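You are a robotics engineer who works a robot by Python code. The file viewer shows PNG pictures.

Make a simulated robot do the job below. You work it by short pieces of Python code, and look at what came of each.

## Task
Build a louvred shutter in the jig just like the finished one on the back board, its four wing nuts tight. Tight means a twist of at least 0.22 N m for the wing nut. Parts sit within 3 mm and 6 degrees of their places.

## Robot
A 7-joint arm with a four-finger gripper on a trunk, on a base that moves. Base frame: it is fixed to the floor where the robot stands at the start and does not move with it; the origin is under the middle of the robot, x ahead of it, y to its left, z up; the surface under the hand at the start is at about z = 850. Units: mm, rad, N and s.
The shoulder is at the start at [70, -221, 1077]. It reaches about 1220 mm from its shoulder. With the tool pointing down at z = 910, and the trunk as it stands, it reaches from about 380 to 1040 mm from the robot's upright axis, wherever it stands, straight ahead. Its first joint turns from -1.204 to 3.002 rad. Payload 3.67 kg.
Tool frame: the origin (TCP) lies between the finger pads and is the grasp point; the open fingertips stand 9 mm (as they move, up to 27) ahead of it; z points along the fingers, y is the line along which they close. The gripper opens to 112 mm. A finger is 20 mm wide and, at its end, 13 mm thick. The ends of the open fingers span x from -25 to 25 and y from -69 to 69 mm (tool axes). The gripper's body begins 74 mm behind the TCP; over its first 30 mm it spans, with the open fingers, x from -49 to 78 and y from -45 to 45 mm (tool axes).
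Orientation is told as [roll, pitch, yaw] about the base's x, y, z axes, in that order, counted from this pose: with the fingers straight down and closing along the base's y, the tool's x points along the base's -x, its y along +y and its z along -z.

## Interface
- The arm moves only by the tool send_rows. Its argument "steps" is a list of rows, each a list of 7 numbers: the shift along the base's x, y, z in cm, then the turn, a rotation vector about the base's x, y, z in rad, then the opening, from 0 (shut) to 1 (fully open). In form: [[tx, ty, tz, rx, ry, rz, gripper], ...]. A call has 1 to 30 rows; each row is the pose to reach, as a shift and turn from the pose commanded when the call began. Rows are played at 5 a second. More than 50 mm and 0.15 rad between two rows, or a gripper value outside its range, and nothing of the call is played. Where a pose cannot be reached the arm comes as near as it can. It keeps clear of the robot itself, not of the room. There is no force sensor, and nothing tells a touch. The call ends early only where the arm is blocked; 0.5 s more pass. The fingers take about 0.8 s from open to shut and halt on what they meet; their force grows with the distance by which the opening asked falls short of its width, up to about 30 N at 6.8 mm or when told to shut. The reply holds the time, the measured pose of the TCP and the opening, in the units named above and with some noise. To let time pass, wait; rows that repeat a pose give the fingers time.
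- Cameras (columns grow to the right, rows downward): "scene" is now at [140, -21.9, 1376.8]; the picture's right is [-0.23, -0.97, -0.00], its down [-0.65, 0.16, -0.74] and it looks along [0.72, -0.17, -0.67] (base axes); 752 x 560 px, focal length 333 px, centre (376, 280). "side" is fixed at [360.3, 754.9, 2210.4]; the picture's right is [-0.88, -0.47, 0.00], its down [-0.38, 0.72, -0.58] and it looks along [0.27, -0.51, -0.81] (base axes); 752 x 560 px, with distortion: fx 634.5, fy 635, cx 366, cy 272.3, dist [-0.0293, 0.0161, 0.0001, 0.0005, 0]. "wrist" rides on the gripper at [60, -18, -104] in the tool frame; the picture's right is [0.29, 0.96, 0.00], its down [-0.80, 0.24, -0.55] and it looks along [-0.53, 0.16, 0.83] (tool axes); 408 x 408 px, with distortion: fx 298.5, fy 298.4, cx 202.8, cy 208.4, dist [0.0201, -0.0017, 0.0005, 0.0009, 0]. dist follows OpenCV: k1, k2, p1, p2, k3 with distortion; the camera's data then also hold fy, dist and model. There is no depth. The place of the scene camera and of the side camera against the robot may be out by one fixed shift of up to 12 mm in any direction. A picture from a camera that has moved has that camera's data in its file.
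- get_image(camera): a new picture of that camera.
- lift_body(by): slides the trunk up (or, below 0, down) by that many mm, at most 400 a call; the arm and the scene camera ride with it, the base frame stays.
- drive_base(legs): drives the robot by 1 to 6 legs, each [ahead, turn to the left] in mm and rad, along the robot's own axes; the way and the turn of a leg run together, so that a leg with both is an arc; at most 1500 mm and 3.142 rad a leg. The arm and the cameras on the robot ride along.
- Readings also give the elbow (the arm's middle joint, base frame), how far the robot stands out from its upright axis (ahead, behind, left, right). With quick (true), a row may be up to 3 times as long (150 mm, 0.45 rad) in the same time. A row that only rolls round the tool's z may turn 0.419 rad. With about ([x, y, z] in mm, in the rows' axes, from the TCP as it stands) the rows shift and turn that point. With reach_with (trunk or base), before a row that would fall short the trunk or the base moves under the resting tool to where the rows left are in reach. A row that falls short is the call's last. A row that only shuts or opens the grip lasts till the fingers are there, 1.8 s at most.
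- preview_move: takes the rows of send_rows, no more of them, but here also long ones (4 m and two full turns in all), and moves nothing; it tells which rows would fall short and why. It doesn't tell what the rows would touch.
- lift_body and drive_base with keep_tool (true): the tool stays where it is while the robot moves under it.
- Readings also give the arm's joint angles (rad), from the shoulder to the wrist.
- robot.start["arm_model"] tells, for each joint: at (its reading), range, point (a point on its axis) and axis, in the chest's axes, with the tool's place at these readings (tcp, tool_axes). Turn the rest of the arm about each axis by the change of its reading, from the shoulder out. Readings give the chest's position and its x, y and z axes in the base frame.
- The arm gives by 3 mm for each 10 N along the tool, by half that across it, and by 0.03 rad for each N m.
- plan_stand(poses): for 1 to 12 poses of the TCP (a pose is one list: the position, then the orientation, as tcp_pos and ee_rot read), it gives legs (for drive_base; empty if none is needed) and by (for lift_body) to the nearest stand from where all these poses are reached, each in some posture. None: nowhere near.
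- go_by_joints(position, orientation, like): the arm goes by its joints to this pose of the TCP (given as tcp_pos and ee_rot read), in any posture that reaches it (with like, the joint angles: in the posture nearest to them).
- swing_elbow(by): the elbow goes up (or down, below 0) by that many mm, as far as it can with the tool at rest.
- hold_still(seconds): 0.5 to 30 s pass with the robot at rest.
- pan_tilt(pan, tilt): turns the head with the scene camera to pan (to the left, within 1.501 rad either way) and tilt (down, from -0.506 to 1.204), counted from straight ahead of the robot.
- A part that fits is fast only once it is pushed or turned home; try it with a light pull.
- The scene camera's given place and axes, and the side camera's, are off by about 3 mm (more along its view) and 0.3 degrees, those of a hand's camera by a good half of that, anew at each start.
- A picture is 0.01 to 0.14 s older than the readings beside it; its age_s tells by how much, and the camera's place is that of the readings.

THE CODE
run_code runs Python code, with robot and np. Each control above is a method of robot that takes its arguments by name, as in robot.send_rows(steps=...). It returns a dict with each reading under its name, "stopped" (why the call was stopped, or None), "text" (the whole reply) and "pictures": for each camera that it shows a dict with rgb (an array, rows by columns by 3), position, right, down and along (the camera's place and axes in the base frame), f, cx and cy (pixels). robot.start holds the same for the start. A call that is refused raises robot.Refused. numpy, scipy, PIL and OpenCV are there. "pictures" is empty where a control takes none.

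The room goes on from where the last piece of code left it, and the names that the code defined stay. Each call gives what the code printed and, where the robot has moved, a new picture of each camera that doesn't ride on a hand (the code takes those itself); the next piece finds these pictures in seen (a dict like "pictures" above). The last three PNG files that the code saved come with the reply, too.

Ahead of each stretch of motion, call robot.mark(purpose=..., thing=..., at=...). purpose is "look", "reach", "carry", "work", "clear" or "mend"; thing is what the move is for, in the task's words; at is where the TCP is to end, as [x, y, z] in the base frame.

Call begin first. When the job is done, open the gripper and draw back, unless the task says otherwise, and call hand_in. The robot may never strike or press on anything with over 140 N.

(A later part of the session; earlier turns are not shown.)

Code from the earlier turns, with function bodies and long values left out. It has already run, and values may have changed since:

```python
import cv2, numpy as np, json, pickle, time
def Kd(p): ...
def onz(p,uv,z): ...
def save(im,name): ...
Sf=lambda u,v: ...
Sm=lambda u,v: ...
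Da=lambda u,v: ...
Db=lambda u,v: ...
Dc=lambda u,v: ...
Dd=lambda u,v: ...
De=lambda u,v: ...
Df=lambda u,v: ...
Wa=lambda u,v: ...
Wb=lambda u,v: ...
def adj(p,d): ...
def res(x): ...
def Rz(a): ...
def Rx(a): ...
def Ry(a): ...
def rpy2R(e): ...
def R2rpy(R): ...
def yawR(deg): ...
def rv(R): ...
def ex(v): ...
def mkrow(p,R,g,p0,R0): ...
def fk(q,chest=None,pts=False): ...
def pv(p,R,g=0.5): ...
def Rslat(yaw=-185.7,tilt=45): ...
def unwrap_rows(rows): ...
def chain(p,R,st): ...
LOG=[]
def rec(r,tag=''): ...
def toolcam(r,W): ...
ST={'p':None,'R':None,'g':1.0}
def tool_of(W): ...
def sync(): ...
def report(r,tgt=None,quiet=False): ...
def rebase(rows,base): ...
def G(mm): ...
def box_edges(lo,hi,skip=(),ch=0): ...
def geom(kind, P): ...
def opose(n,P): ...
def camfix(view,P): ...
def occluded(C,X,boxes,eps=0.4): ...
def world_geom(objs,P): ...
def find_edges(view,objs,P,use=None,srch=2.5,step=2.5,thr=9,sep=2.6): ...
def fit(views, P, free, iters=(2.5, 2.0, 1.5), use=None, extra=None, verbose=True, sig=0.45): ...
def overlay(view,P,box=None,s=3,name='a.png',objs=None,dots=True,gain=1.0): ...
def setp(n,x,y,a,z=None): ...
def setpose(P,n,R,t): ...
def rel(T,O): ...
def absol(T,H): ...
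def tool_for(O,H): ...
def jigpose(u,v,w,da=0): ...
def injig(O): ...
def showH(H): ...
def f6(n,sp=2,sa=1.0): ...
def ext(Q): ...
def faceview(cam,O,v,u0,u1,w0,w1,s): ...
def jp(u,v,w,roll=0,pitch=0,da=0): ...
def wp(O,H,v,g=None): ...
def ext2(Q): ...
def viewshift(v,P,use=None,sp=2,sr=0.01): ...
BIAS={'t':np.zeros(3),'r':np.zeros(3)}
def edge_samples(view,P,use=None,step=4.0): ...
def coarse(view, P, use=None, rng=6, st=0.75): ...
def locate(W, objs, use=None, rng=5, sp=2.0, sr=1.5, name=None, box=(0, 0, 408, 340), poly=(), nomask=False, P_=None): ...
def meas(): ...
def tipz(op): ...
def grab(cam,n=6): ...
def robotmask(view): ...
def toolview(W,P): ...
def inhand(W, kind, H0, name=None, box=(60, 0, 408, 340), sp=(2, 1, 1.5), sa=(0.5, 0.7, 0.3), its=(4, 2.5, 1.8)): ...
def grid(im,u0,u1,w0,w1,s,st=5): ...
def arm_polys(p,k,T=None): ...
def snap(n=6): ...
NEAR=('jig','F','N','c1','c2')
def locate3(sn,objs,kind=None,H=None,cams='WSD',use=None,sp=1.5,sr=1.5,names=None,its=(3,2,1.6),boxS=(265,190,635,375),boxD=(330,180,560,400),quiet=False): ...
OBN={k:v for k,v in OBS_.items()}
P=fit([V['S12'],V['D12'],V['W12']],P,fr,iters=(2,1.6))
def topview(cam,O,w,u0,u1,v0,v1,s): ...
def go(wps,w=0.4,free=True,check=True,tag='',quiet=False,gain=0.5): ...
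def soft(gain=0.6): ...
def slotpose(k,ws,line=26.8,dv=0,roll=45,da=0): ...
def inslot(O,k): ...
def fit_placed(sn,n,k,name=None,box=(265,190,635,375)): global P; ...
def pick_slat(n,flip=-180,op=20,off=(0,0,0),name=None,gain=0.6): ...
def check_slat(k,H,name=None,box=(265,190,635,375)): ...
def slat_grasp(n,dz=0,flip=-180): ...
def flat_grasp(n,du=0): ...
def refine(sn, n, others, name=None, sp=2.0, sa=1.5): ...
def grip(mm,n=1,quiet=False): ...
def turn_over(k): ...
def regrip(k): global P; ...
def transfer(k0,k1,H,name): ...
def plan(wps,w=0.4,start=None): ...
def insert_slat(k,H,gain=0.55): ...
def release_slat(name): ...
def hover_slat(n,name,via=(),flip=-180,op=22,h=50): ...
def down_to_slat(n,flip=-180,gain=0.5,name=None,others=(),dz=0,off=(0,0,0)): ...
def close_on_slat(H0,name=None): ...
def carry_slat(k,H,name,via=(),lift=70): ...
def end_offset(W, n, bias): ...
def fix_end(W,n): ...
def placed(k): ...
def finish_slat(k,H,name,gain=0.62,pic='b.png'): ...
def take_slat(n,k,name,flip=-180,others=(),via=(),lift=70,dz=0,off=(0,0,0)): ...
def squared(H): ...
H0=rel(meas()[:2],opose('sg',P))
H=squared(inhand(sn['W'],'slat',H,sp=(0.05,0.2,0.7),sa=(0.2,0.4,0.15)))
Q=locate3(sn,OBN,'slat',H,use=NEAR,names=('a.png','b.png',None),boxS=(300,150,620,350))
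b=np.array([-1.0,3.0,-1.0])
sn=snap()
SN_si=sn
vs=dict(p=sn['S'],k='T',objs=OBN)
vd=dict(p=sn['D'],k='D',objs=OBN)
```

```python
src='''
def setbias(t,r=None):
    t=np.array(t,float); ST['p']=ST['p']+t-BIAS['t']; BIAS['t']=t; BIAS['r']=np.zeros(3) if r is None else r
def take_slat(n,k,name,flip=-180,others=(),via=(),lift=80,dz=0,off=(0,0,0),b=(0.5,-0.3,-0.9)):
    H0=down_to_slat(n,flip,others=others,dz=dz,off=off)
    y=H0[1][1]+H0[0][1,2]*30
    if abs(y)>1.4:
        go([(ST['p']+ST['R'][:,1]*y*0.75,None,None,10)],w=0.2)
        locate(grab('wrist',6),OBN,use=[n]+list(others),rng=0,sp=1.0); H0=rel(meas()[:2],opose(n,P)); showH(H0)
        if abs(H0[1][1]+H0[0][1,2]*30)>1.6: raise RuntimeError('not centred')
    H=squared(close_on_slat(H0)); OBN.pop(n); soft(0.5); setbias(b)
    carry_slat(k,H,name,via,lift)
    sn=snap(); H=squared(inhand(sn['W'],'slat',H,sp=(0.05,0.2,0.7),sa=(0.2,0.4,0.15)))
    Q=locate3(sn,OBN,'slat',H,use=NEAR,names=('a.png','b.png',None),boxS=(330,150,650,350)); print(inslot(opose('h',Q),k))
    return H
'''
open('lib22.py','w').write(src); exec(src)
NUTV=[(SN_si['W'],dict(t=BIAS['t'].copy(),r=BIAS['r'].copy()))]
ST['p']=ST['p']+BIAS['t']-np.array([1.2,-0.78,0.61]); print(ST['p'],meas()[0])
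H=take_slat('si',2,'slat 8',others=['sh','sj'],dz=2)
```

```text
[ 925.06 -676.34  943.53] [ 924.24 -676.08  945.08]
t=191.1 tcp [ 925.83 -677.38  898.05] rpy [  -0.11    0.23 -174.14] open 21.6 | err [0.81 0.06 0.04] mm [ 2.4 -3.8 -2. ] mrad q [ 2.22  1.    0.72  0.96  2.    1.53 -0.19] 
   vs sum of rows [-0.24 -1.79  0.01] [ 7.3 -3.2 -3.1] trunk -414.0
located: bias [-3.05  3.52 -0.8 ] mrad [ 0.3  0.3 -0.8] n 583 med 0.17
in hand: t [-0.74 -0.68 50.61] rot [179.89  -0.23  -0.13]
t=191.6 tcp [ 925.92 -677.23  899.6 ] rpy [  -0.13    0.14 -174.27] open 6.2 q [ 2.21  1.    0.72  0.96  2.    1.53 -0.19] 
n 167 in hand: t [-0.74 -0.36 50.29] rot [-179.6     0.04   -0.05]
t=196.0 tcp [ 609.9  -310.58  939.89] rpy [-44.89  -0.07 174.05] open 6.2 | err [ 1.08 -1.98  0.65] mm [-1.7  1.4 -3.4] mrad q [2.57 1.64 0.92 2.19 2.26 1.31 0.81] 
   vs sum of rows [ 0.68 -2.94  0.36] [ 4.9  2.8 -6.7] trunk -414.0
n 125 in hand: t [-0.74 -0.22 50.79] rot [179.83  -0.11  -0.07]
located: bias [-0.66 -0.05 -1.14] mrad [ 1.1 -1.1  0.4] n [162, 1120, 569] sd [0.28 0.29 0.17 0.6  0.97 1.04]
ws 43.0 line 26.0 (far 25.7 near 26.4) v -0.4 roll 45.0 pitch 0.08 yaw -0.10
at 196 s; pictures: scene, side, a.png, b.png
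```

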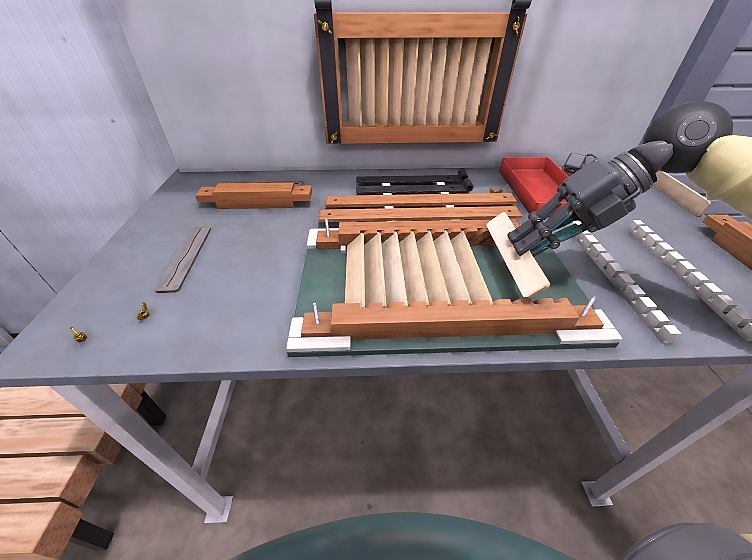

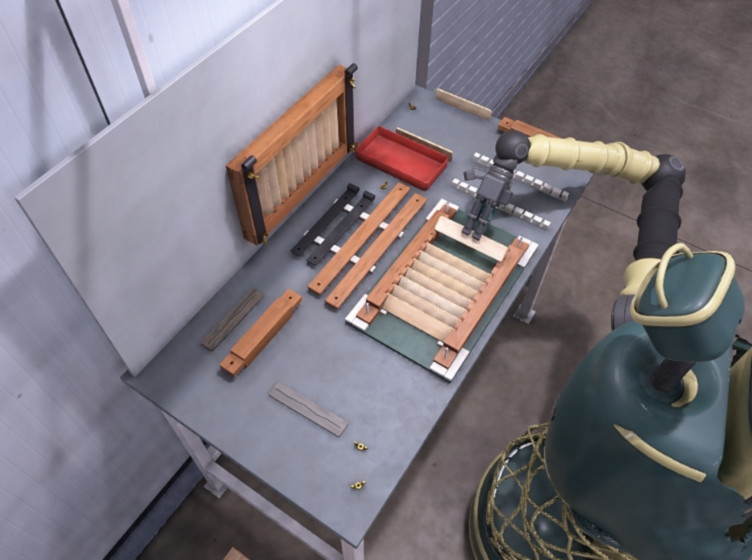

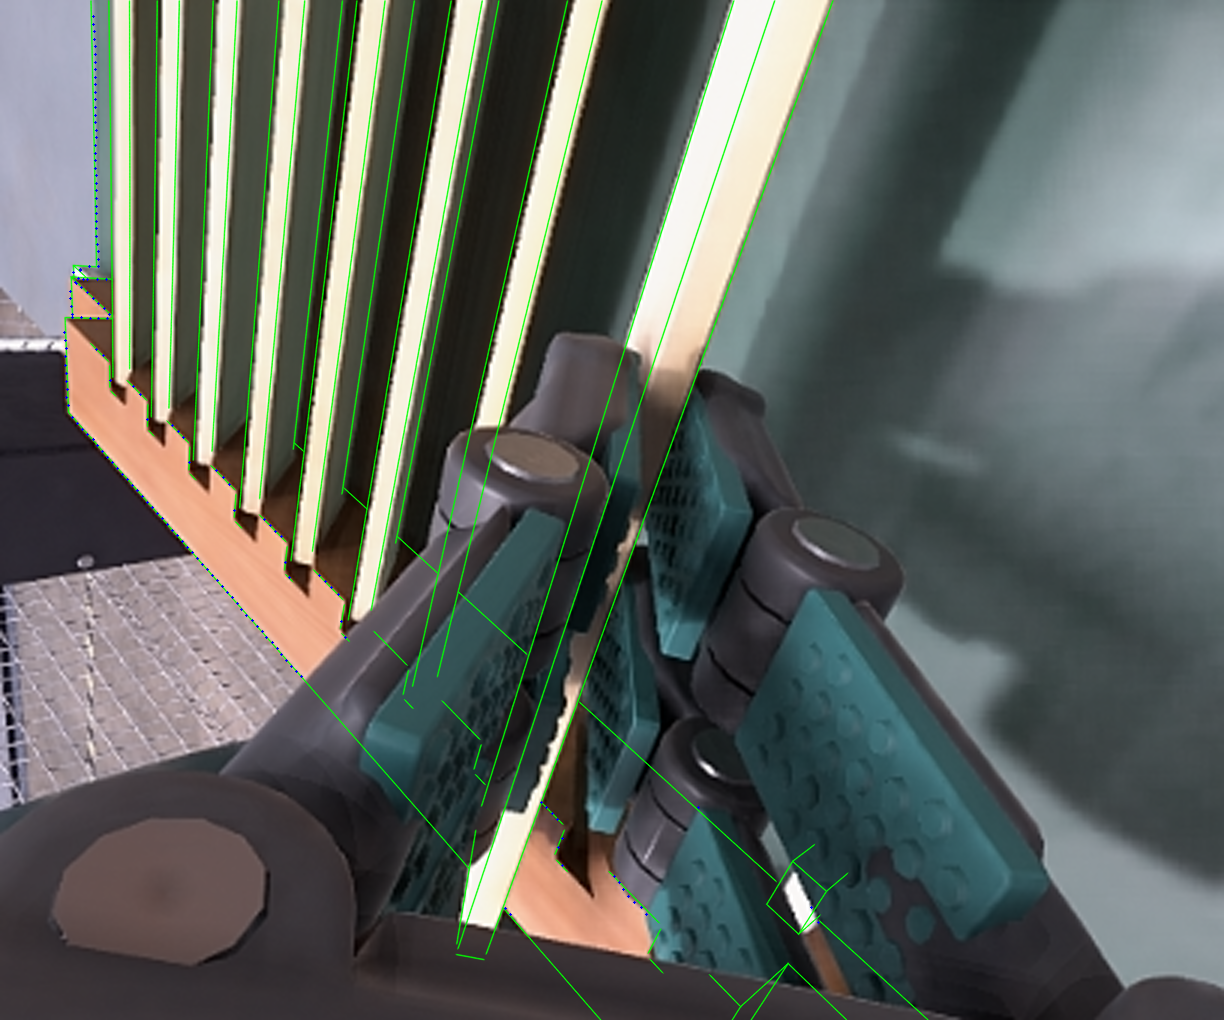

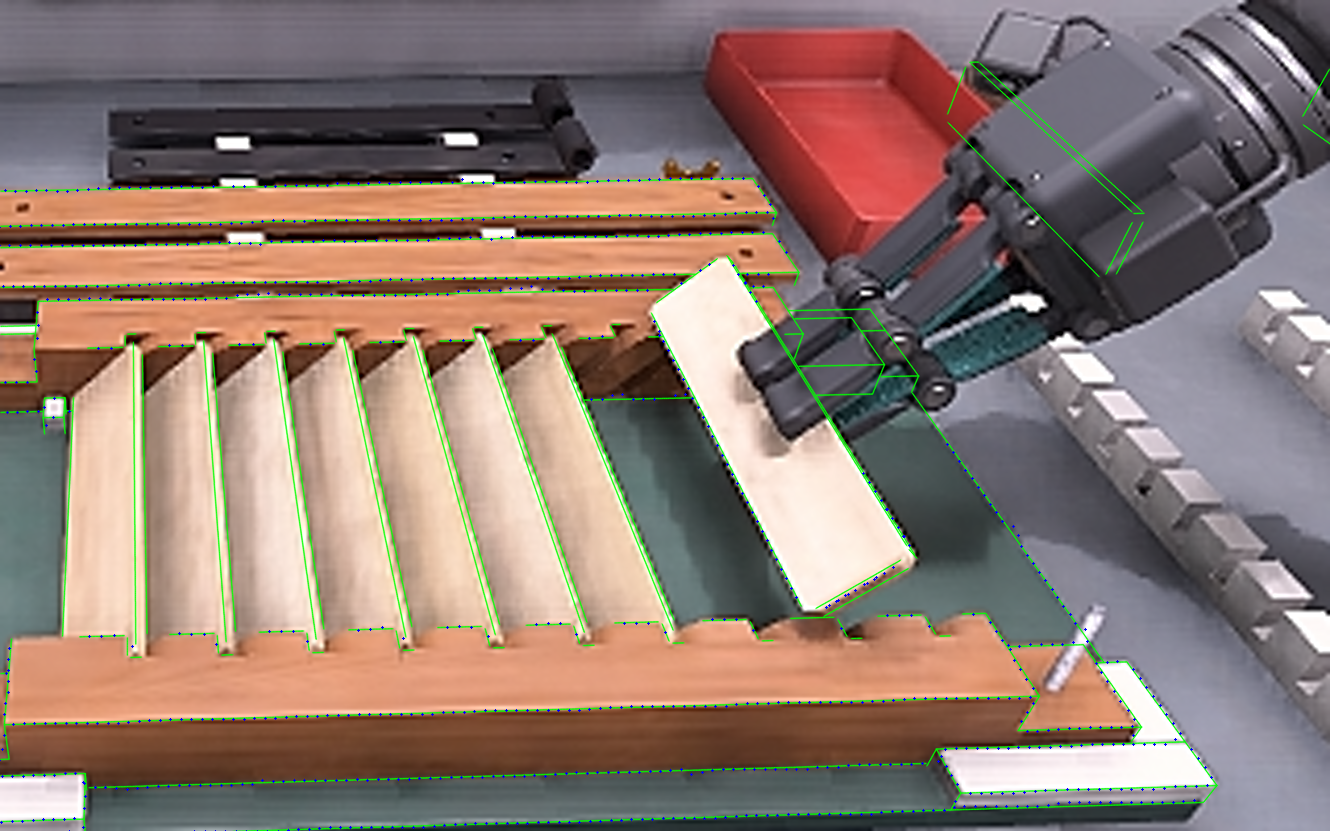

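```python
finish_slat(2,H,'slat 8',gain=0.65)
setbias((-2.3,3.6,-1.2))
hover_slat('sh','slat 9',via=[(ST['p']+[10,-5,45],None,None,150)],op=13,h=40)
sn=snap(); refine(sn,'sh',['sj'],'a.png',sp=0.7,sa=0.4)
```

```text
t=197.9 tcp [ 611.27 -272.94  902.63] rpy [-44.99   0.02 174.1 ] open 6.2 | err [-1.21 -0.6  -0.75] mm [-0.2  0.7 -3. ] mrad q [2.52 1.6  0.86 2.24 2.22 1.18 0.81] 
   vs sum of rows [-0.5  -2.94 -0.54] [ 5.   3.4 -8.6] trunk -414.0
located: bias [ 0.44 -0.41 -0.01] mrad [-0.3  0.  -0.1] n [93, 1040, 527] sd [0.42 0.41 0.3  0.94 1.19 1.23]
ws 7.1 line 27.3 (far 27.0 near 27.6) v -0.2 roll 44.9 pitch 0.10 yaw -0.10
n 123 in hand: t [-0.74 -0.13 51.03] rot [-179.98   -0.04   -0.08]
t=203.6 tcp [ 883.55 -596.85  937.15] rpy [ -0.06  -0.26 174.3 ] open 13.0 | err [-0.5   1.39  1.14] mm [1.6 4.4 3.7] mrad q [2.37 1.07 0.73 1.25 1.94 1.59 0.23] 
   vs sum of rows [-0.9  -0.59  0.23] [ 7.4  1.7 -1.6] trunk -414.0
sh moved by [np.float64(-0.53), np.float64(0.39), np.float64(0.03)] bias [-2.49  2.46 -1.36] [-0.2 -0.  -0.3]
at 204 s; pictures: scene, side, b.png, a.png
```

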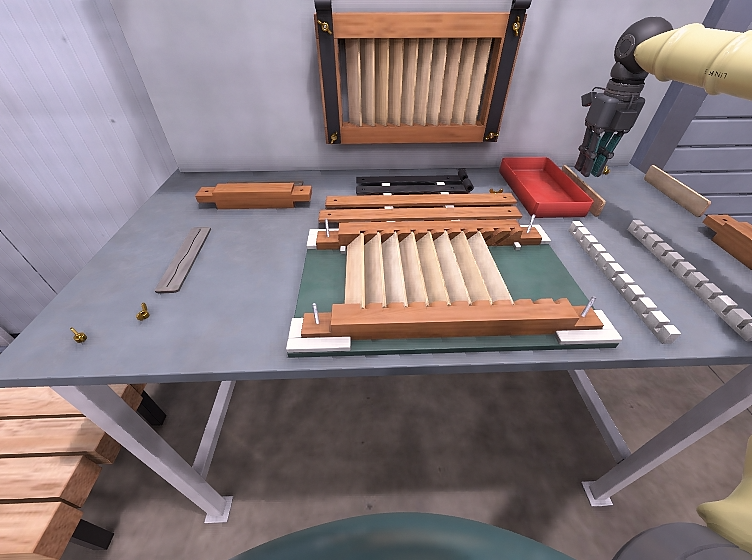

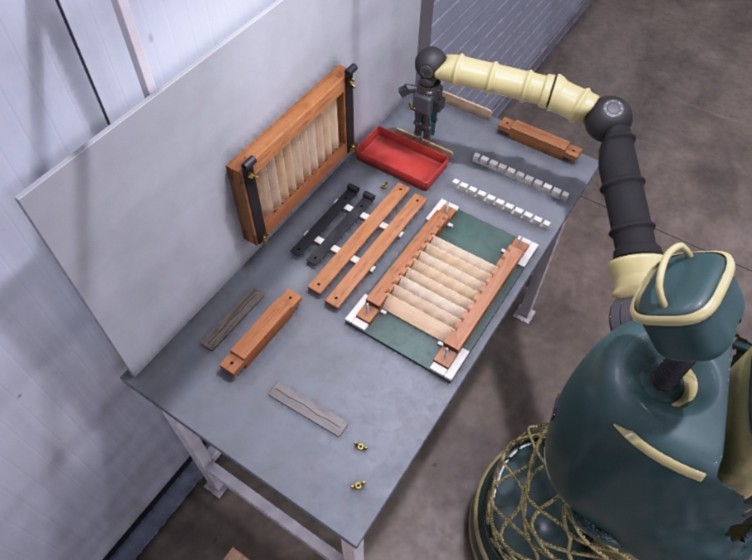

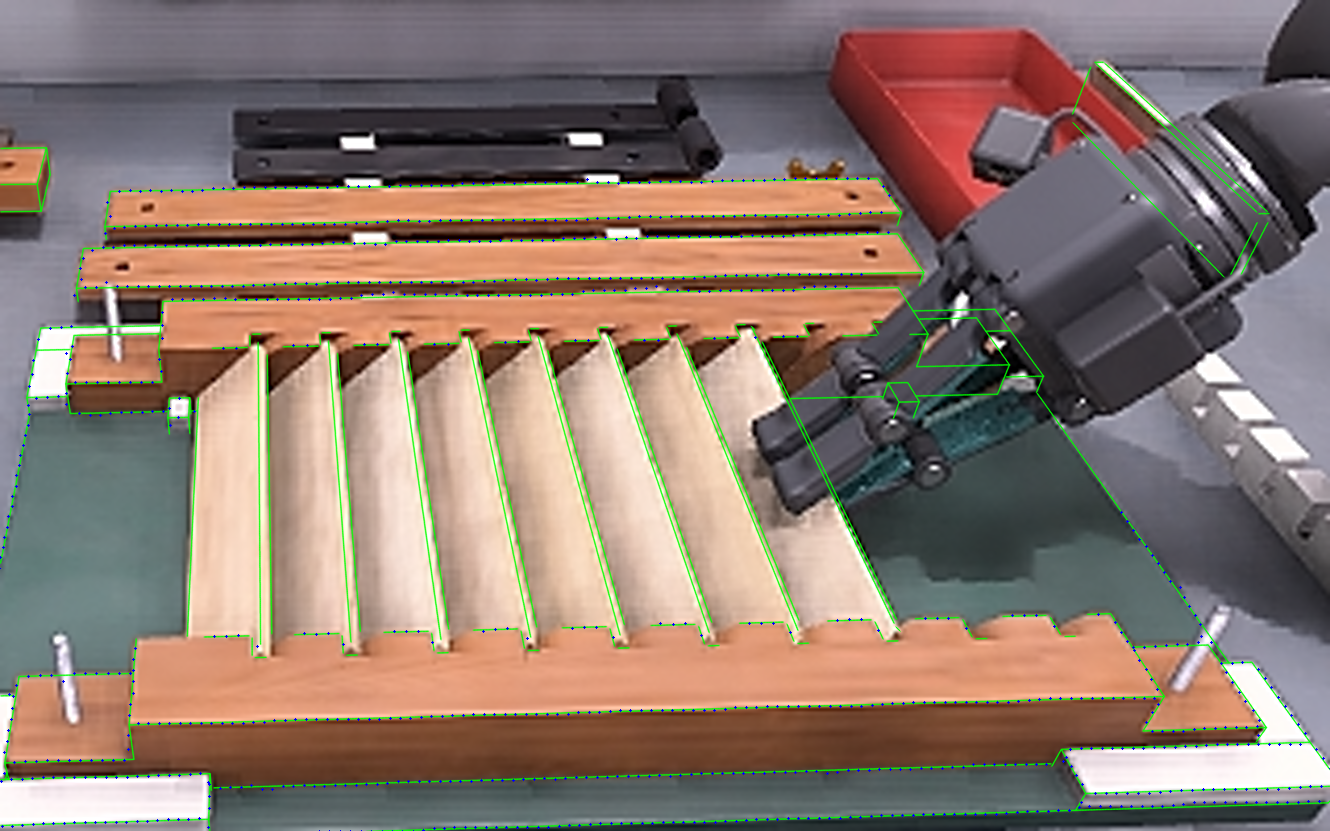

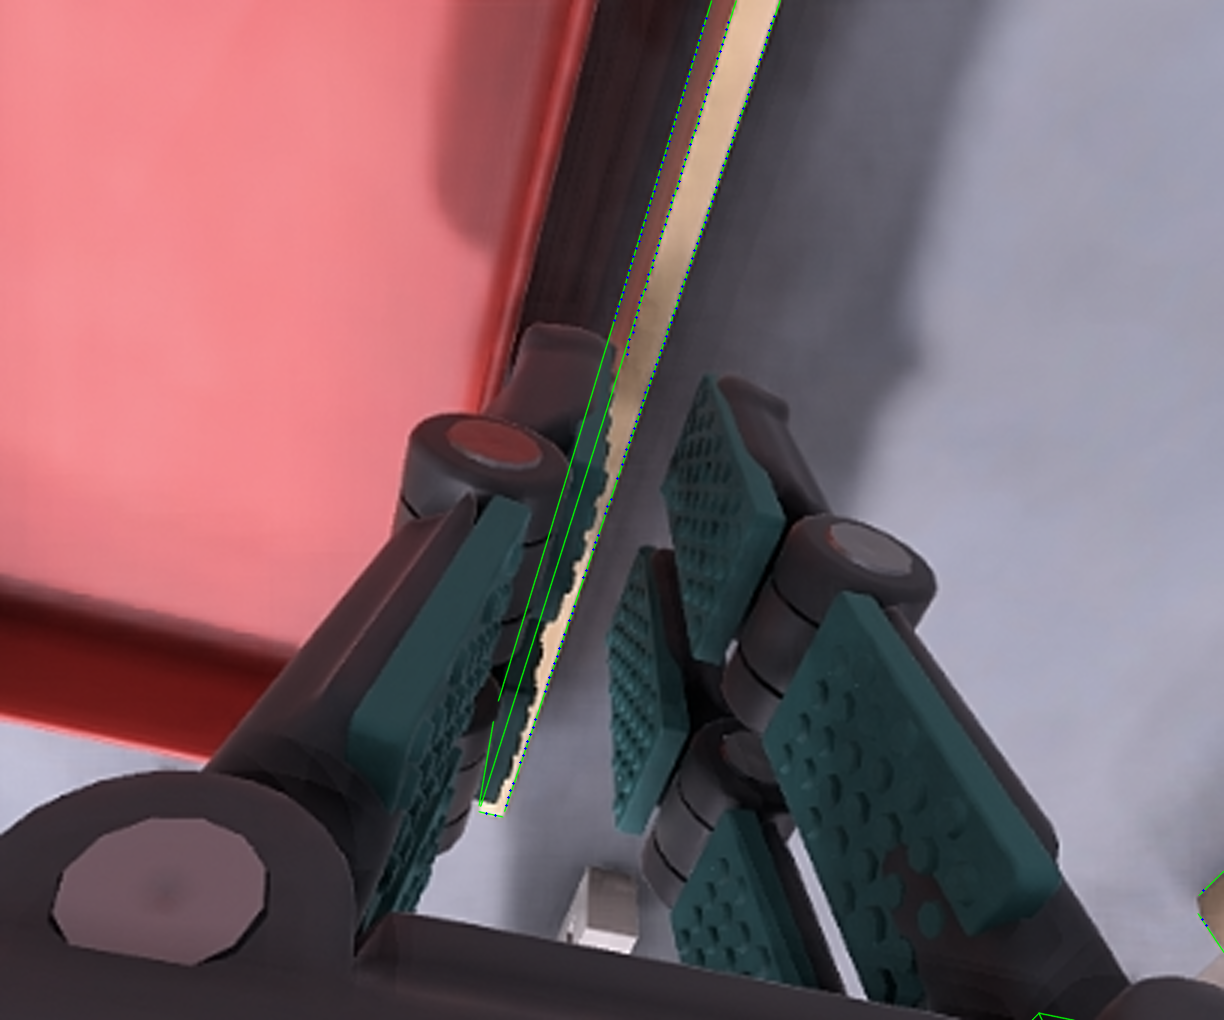

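```python
def wcam(W,B=None):
    B=B or BIAS; c=dict(camfix(dict(p=W,k='W'),P)); p,R=tool_of(W); dR=ex(B['r'])
    c['position']=p+B['t']+dR@(c['position']-p)
    for k in('right','down','along'): c[k]=dR@c[k]
    return c
c=wcam(sn['W']); Ro,to=opose('sh',P)
for z in(30,40,45):
    print(z,[np.round(Ro.T@(np.ravel(onz(c,uv,P['tz']+z))-to),1) for uv in([598/3-.33,0],[519/3-.33,330/3-.33])])
print(rel(meas()[:2],opose('sh',P))[1])
```

```text
30 [array([61.9, 21.1, 30.9]), array([12.9, 20.8, 30.9])]
40 [array([61.9, 21. , 40.9]), array([15.9, 20.7, 40.9])]
45 [array([61.8, 20.9, 45.9]), array([17.4, 20.6, 45.9])]
[ 0.55 -0.08 88.48]
at 204 s; pictures: none, as the robot has not moved
```

```python
H0=down_to_slat('sh',others=['sj'],dz=6,off=-1.0*Ro[:,1],name='a.png',gain=0.6)
```

```text
t=204.9 tcp [ 883.29 -600.34  901.66] rpy [ -0.04  -0.13 174.29] open 13.0 | err [-0.14 -1.5  -0.35] mm [1.  2.2 3. ] mrad q [2.34 1.09 0.72 1.28 1.93 1.54 0.24] 
   vs sum of rows [-0.75 -2.18 -0.51] [7.8 2.2 0. ] trunk -414.0
located: bias [-2.45  4.   -0.99] mrad [ 0.6  0.1 -0.1] n 268 med 0.15
in hand: t [ 0.24 -0.88 53.53] rot [179.91   0.14   0.18]
at 205 s; pictures: scene, side, a.png
```

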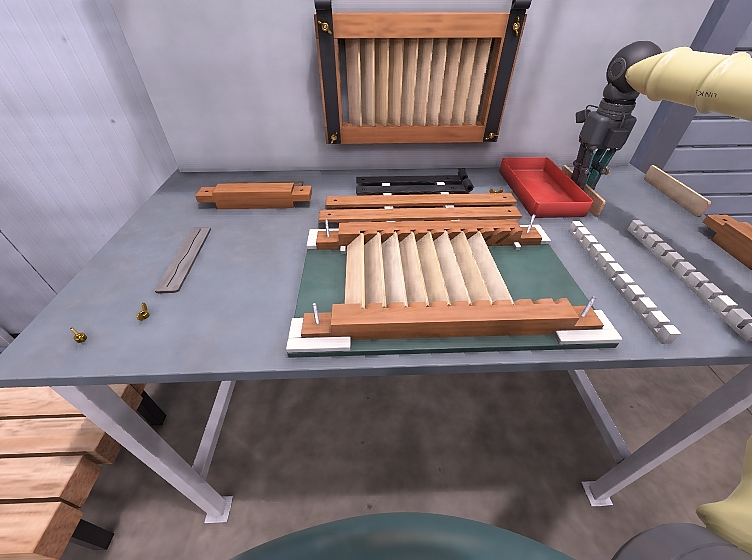

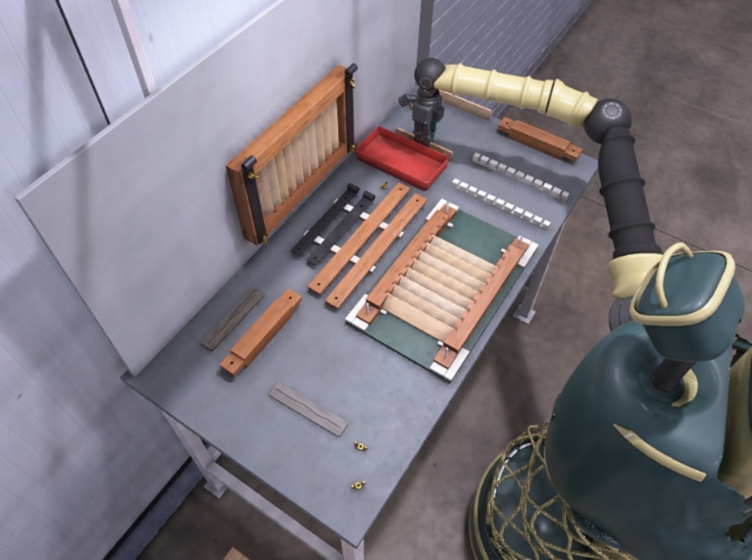

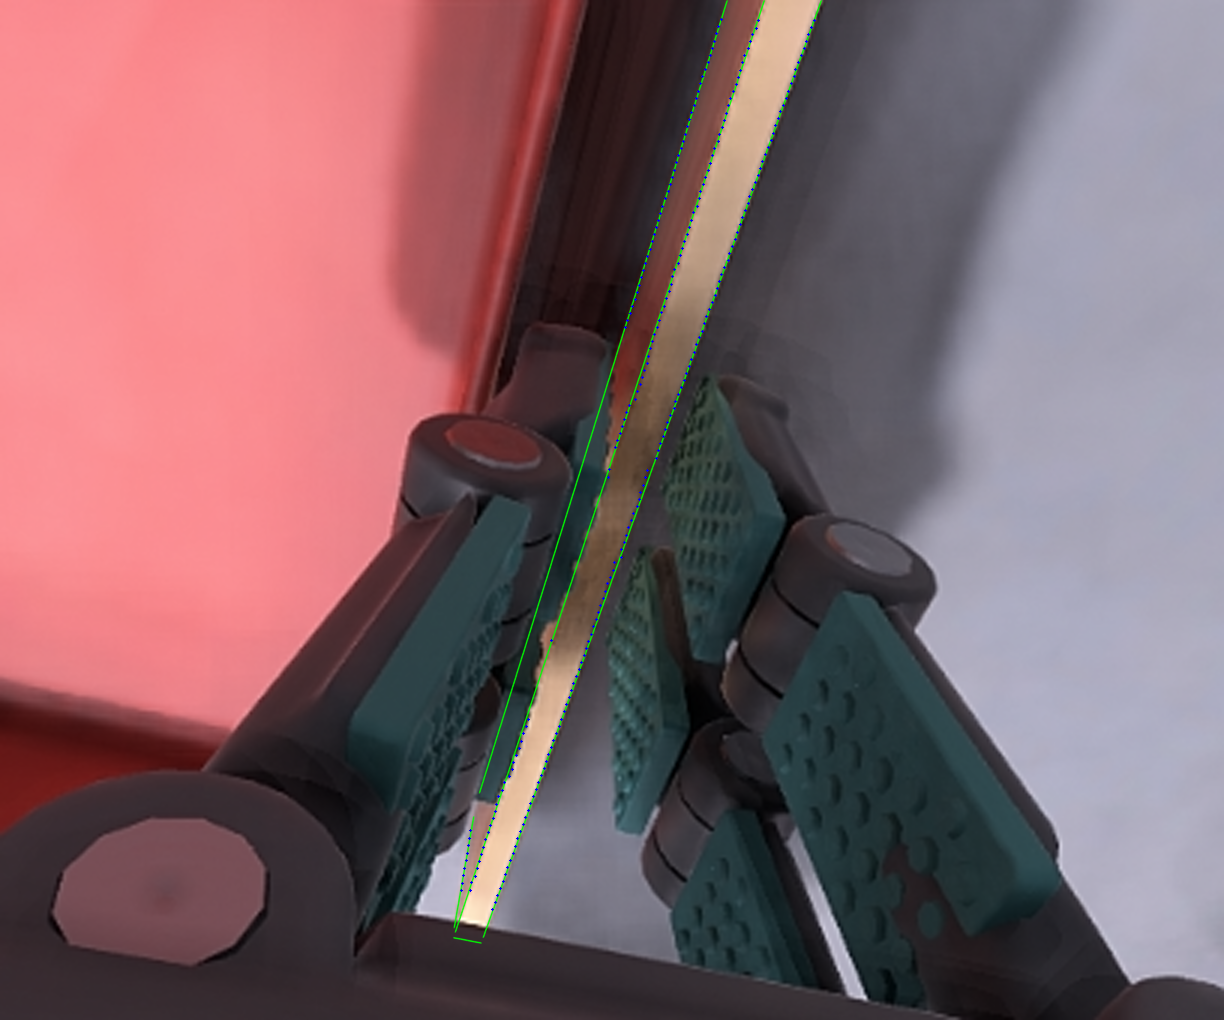

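```python
H=squared(close_on_slat(H0)); OBN.pop('sh'); soft(0.5); setbias((-0.3,0.2,-0.9))
carry_slat(1,H,'slat 9',lift=85)
sn=snap(); H=squared(inhand(sn['W'],'slat',H,sp=(0.05,0.2,0.7),sa=(0.2,0.4,0.15)))
Q=locate3(sn,OBN,'slat',H,use=NEAR,names=(None,'b.png',None),boxS=(350,150,670,350)); print(inslot(opose('h',Q),1))
```

```text
t=205.5 tcp [ 883.71 -598.67  902.23] rpy [ -0.15  -0.16 174.29] open 6.0 q [2.34 1.08 0.72 1.27 1.93 1.54 0.24] 
n 173 in hand: t [ 0.24 -0.4  53.76] rot [-179.43    0.09    0.03]
t=209.3 tcp [ 604.6  -342.73  941.53] rpy [-44.84   0.03 173.99] open 6.0 | err [ 0.19  0.   -0.15] mm [-2.8 -0.6 -4.7] mrad q [2.63 1.71 0.88 2.16 2.24 1.4  0.78] 
   vs sum of rows [-0.33 -2.14 -0.58] [ 5.3  1.2 -4.5] trunk -414.0
n 117 in hand: t [ 0.24 -0.28 54.18] rot [179.92   0.02  -0.02]
located: bias [ 0.1  -0.15 -1.12] mrad [-0.9 -2.7  1.2] n [200, 1111, 562] sd [0.2  0.14 0.13 0.47 0.86 0.69]
ws 42.2 line 26.5 (far 26.5 near 26.5) v -1.1 roll 44.8 pitch -0.18 yaw -0.17
at 209 s; pictures: scene, side, b.png
```

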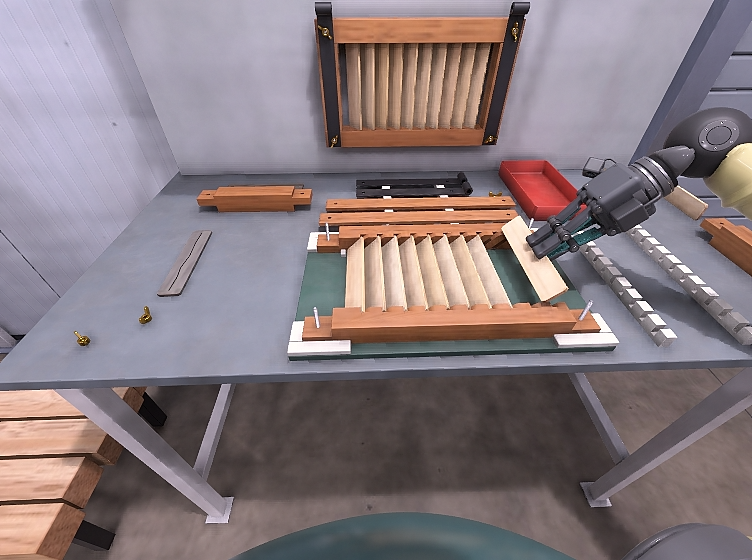

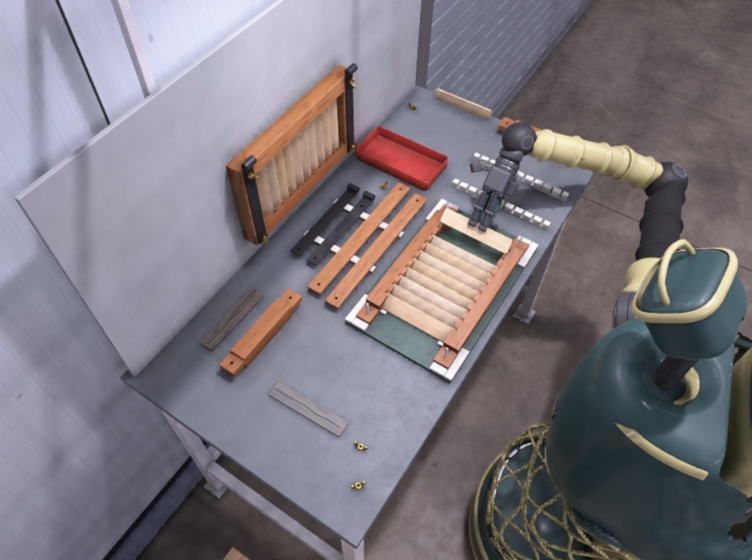

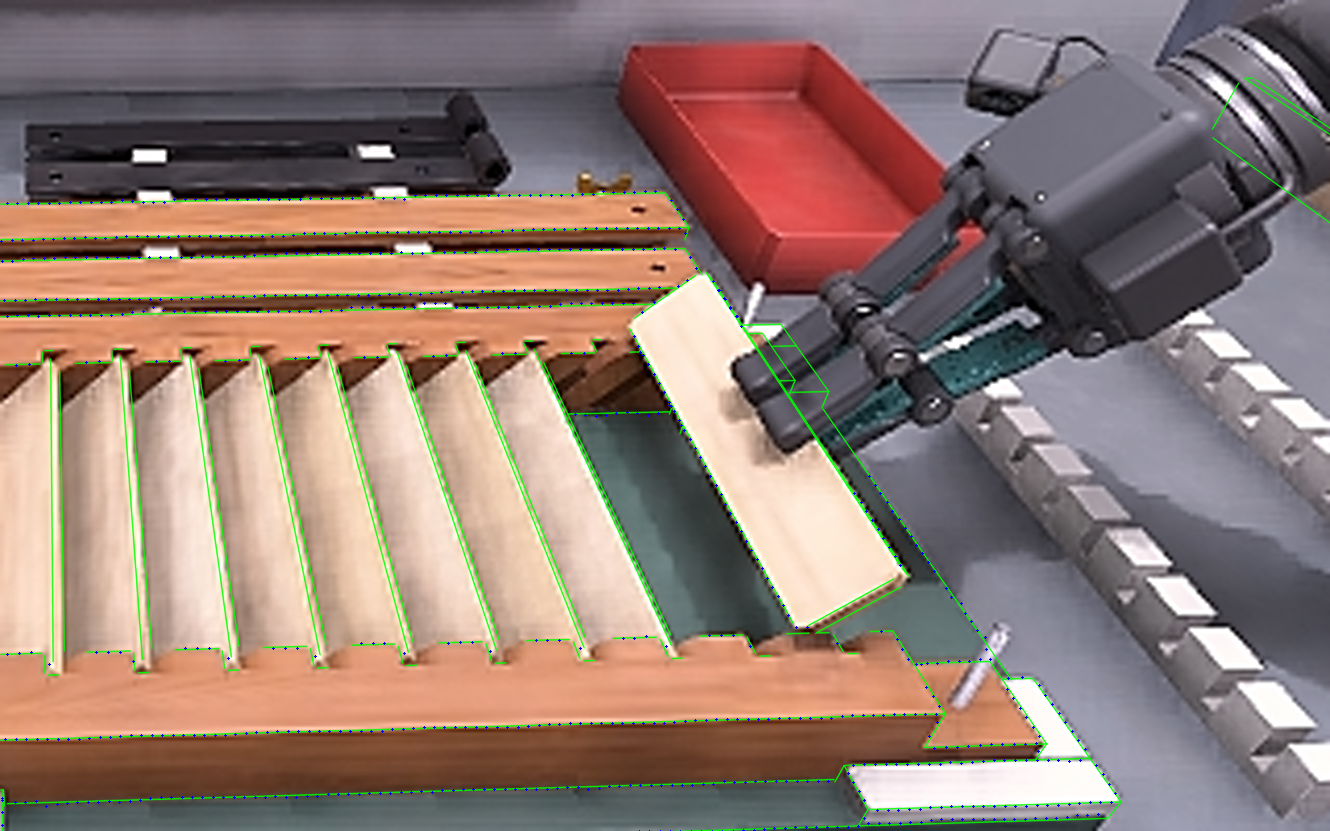

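```python
finish_slat(1,H,'slat 9',gain=0.65)
setbias((-2.8,4.3,-1.5))
hover_slat('sj','slat 10',via=[(ST['p']+[10,-5,45],None,None,150)],op=22,h=45)
sn=snap(); refine(sn,'sj',['rr'],'a.png',sp=0.8,sa=0.5)
```

```text
t=211.2 tcp [ 608.17 -306.89  905.8 ] rpy [-44.74   0.12 174.09] open 6.0 | err [ 0.05 -0.48  0.02] mm [-4.7 -1.6 -4.2] mrad q [2.59 1.68 0.82 2.22 2.2  1.27 0.78] 
   vs sum of rows [-0.49 -2.5  -0.43] [ 1.9  0.8 -7.5] trunk -420.0
located: bias [ 0.19 -0.78 -0.71] mrad [-0.6 -0.6 -0.4] n [78, 1048, 538] sd [0.46 0.42 0.31 1.06 1.28 1.38]
ws 7.1 line 27.0 (far 26.6 near 27.4) v -0.6 roll 44.7 pitch 0.00 yaw -0.23
n 118 in hand: t [ 0.24 -0.12 54.66] rot [-179.86    0.05   -0.06]
t=218.1 tcp [ 850.28 -826.72  943.43] rpy [  0.25  -0.15 174.2 ] open 21.9 | err [ 0.7  -1.53  2.43] mm [-4.   3.  -2.9] mrad q [ 2.31  1.11  0.74  0.84  1.88  1.66 -0.18] 
   vs sum of rows [ 0.08 -2.92  1.56] [ 1.6  1.2 -4.5] trunk -420.0
sj moved by [np.float64(1.47), np.float64(-2.91), np.float64(-0.12)] bias [-2.53  3.04 -2.13] [-0.2 -0.4  0.8]
at 218 s; pictures: scene, side, b.png, a.png
```

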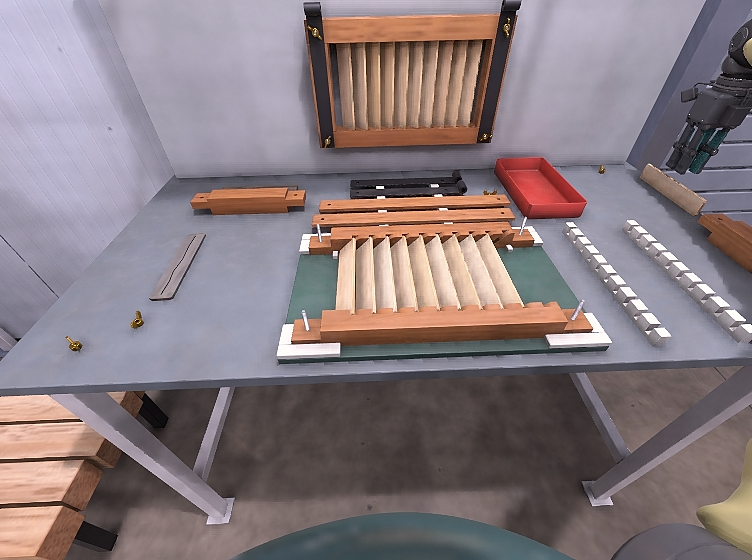

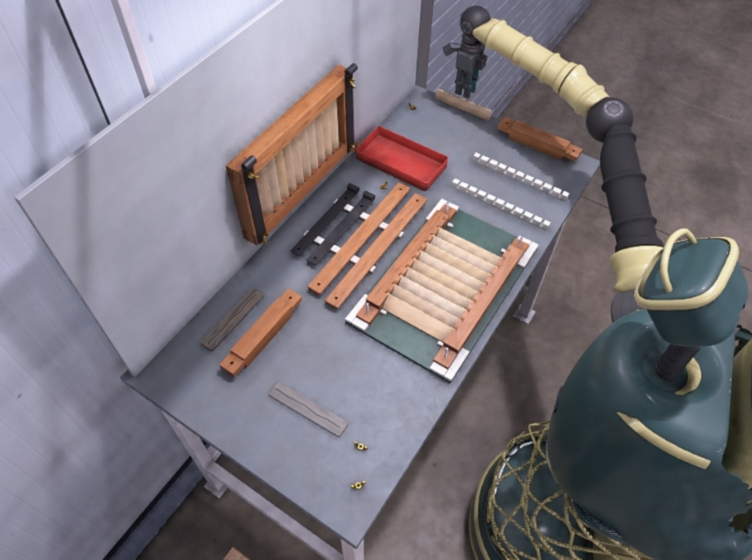

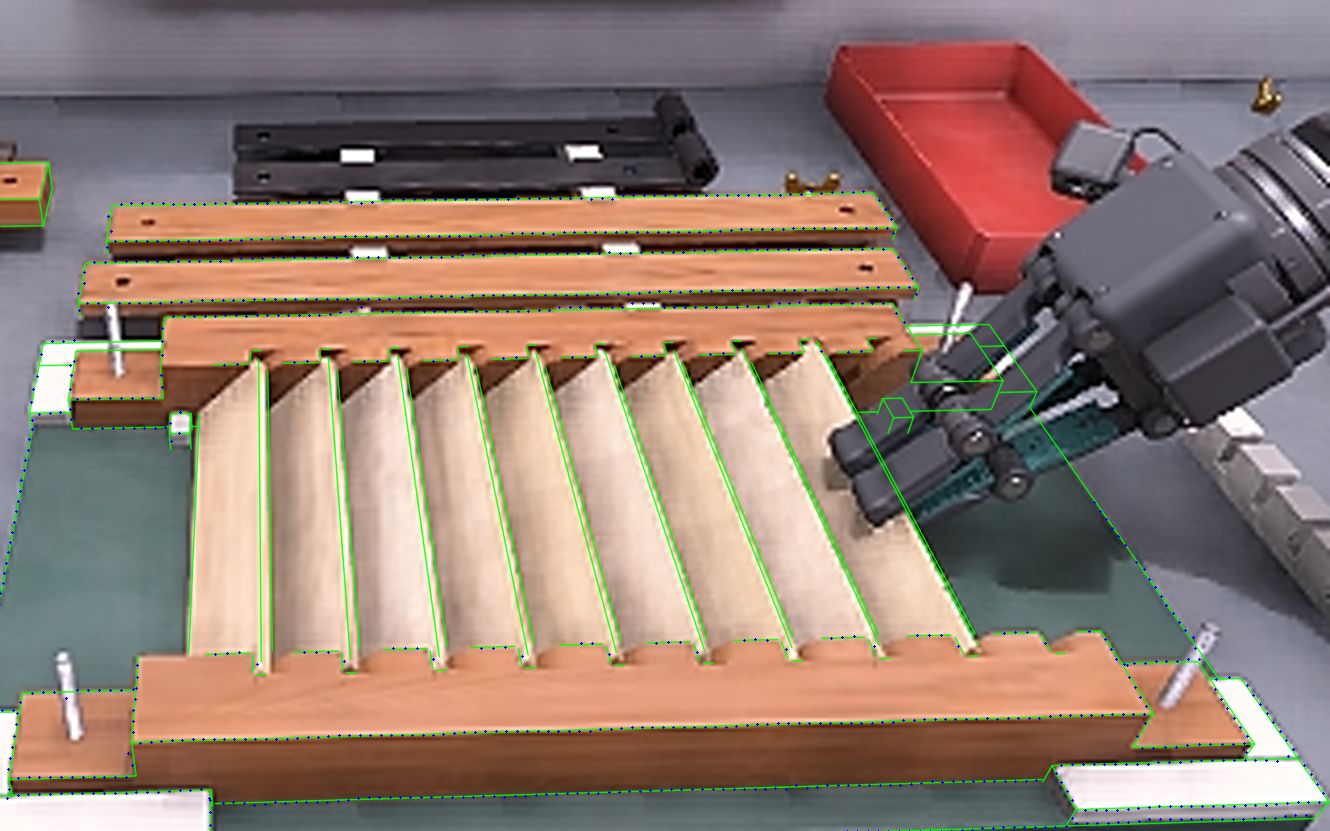

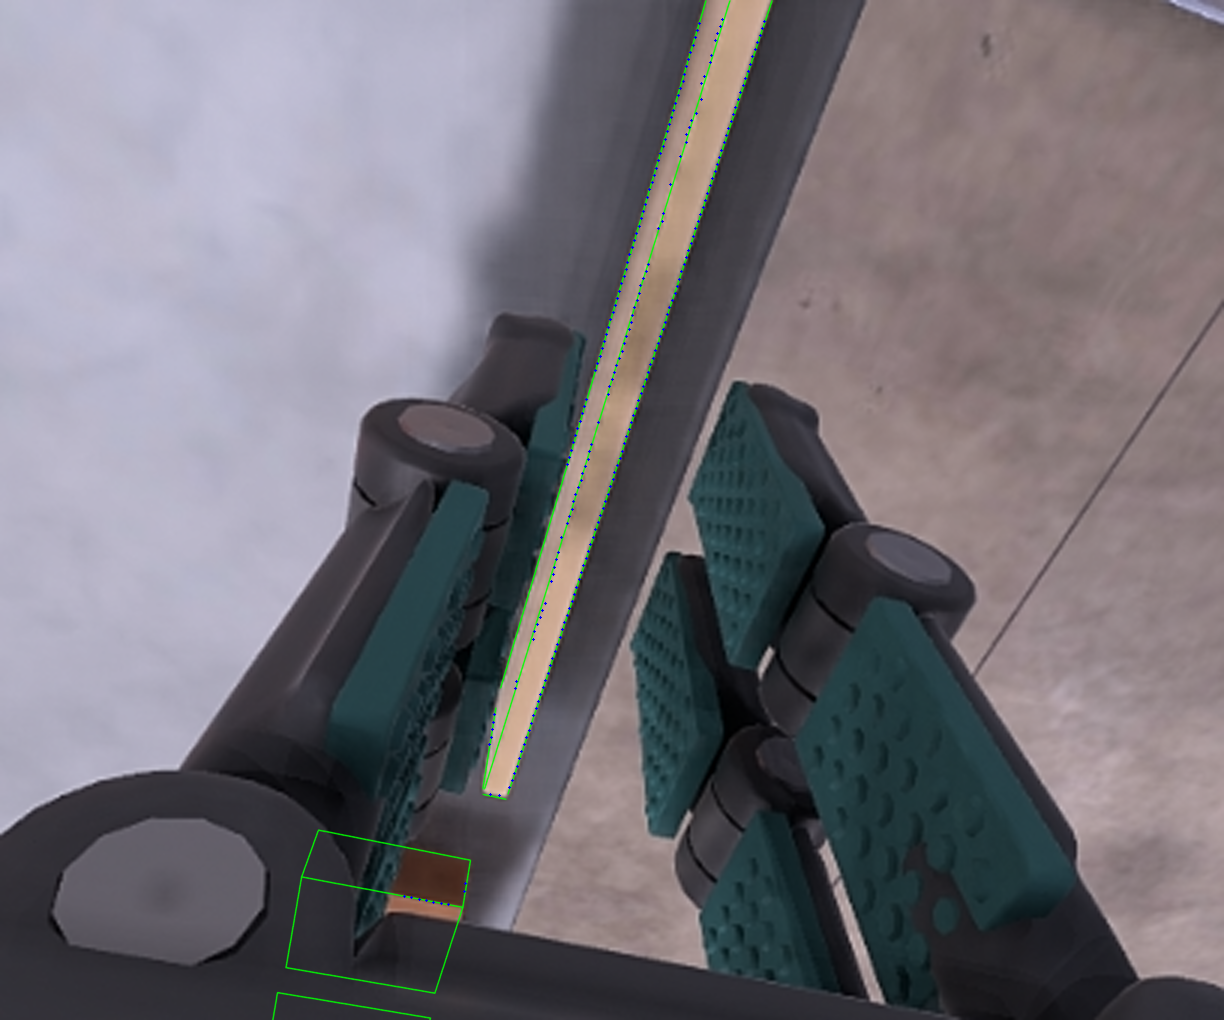

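```python
for tag,r in LOG[-8:]:
    print(r['time_s'],r['robot x, y, heading'],r['chest position'],r['chest axes'][0],r['head pan, tilt'],r['joint angles'],r['trunk travel left (down, up)'])
print(sn['S']['position'],sn['S']['along'],SN_si['S']['position'],SN_si['S']['along'])
vs=dict(p=sn['S'],k='T',objs=OBN); overlay(vs,P,(180,150,752,380),2.3,'b.png')
print(LOG[-1][1]['text'])
```

```text
203.6 [59.0, 3.4, 0.101] [61.5, 2.8, 964.1] [0.9948, 0.1014, -0.0004] [-0.236, 0.737] [2.368, 1.066, 0.733, 1.248, 1.941, 1.588, 0.227] [-414.0, 426.0]
204.9 [59.0, 3.4, 0.101] [61.3, 2.9, 964.1] [0.9949, 0.1013, -0.0003] [-0.236, 0.737] [2.34, 1.086, 0.723, 1.276, 1.929, 1.541, 0.236] [-414.0, 426.0]
205.5 [59.0, 3.4, 0.101] [61.3, 2.8, 964.1] [0.9949, 0.1013, -0.0003] [-0.236, 0.737] [2.34, 1.084, 0.723, 1.274, 1.93, 1.541, 0.236] [-414.0, 426.0]
209.3 [59.0, 3.4, 0.101] [60.6, 2.3, 972.1] [0.9949, 0.1012, -0.0001] [-0.236, 0.737] [2.628, 1.709, 0.883, 2.159, 2.241, 1.395, 0.78] [-414.0, 426.0]
211.2 [59.0, 3.4, 0.101] [60.6, 2.3, 972.1] [0.9949, 0.1012, -0.0001] [-0.236, 0.737] [2.59, 1.677, 0.822, 2.215, 2.203, 1.271, 0.782] [-420.0, 420.0]
212.0 [59.0, 3.4, 0.101] [60.7, 2.3, 972.1] [0.9949, 0.1013, -0.0002] [-0.236, 0.737] [2.59, 1.674, 0.82, 2.213, 2.208, 1.271, 0.777] [-420.0, 420.0]
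213.1 [59.0, 3.4, 0.101] [60.6, 2.3, 972.1] [0.9949, 0.1013, -0.0001] [-0.236, 0.737] [2.616, 1.7, 0.862, 2.182, 2.231, 1.351, 0.778] [-420.0, 420.0]
218.1 [59.0, 3.3, 0.101] [62.7, -13.8, 974.6] [0.9949, 0.1013, -0.0001] [-0.236, 0.737] [2.314, 1.112, 0.735, 0.843, 1.876, 1.66, -0.185] [-420.0, 420.0]
[ 204.2  -27.9 1273.6] [ 0.73 -0.09 -0.68] [ 202.3   -5.5 1266. ] [ 0.73 -0.1  -0.67]
time_s: 218.1
tcp_pos: [852.0, -831.6, 944.1]
ee_rot: [0.002, -0.002, 3.044]
opening: 21.9
joint angles: [2.314, 1.112, 0.735, 0.843, 1.876, 1.66, -0.185]
elbow: [401.4, -641.3, 1122.5]
joints allow a turn about the tool's z of: [3.316, -2.793]
trunk travel left (down, up): [-420.0, 420.0]
robot x, y, heading: [59.0, 3.3, 0.101]
stands out: [792.0, 280.0, 301.0, 965.0]
chest position: [62.7, -13.8, 974.6]
chest axes: [[0.9949, 0.1013, -0.0001], [-0.1013, 0.9947, 0.0185], [0.002, -0.0184, 0.9998]]
head pan, tilt: [-0.236, 0.737]
at 218 s; pictures: b.png
```

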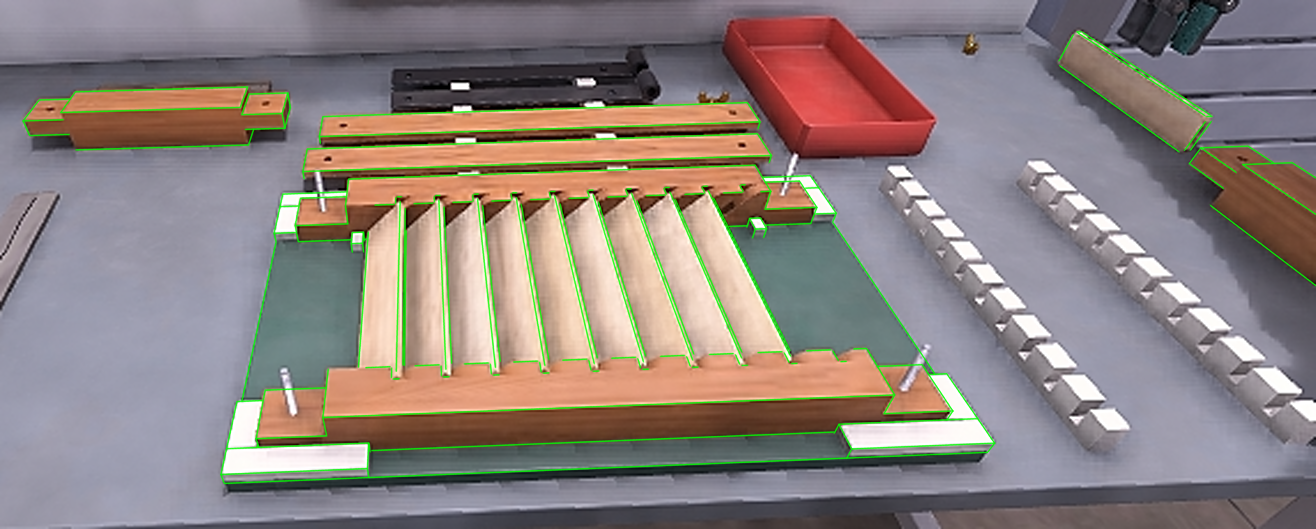

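```python
a=SN_si['D']['rgb'][200:560,440:752]; b=sn['D']['rgb'][200:560,440:752]
d=np.clip(128+2*(b-a),0,255)
save(cv2.resize(np.hstack([a,b,d]).astype(np.uint8),None,fx=1.5,fy=1.5,interpolation=cv2.INTER_CUBIC),'a.png')
print([(r['time_s'],r['chest axes'][1][2],r['chest axes'][0][2],r['tcp_pos']) for t,r in LOG if 'chest axes' in r and (abs(r['chest axes'][1][2])>0.003 or abs(r['chest axes'][0][2])>0.003)])
print(robot.start['text'][:1500])
```

```text
[(30.9, 0.0138, -0.0002, [711.0, -731.1, 961.9]), (34.3, 0.0163, -0.0003, [713.5, -732.1, 882.0]), (218.1, 0.0185, -0.0001, [852.0, -831.6, 944.1])]
time_s: 0.0
tcp_pos: [519.0, 141.6, 1139.7]
ee_rot: [0.001, 0.0, 0.0]
opening: 111.9
joint angles: [2.283, 0.286, 1.417, 1.895, 2.241, 1.433, -1.637]
elbow: [457.4, -331.2, 1406.0]
trunk travel left (down, up): [-525.0, 315.0]
robot x, y, heading: [3.9, 4.5, -0.0]
stands out: [576.0, 280.0, 300.0, 406.0]
chest position: [0.7, -0.6, 1077.6]
chest axes: [[1.0, 0.0, -0.0002], [0.0, 1.0, 0.0002], [0.0002, -0.0002, 1.0]]
head pan, tilt: [-0.236, 0.737]
at 218 s; pictures: a.png
```

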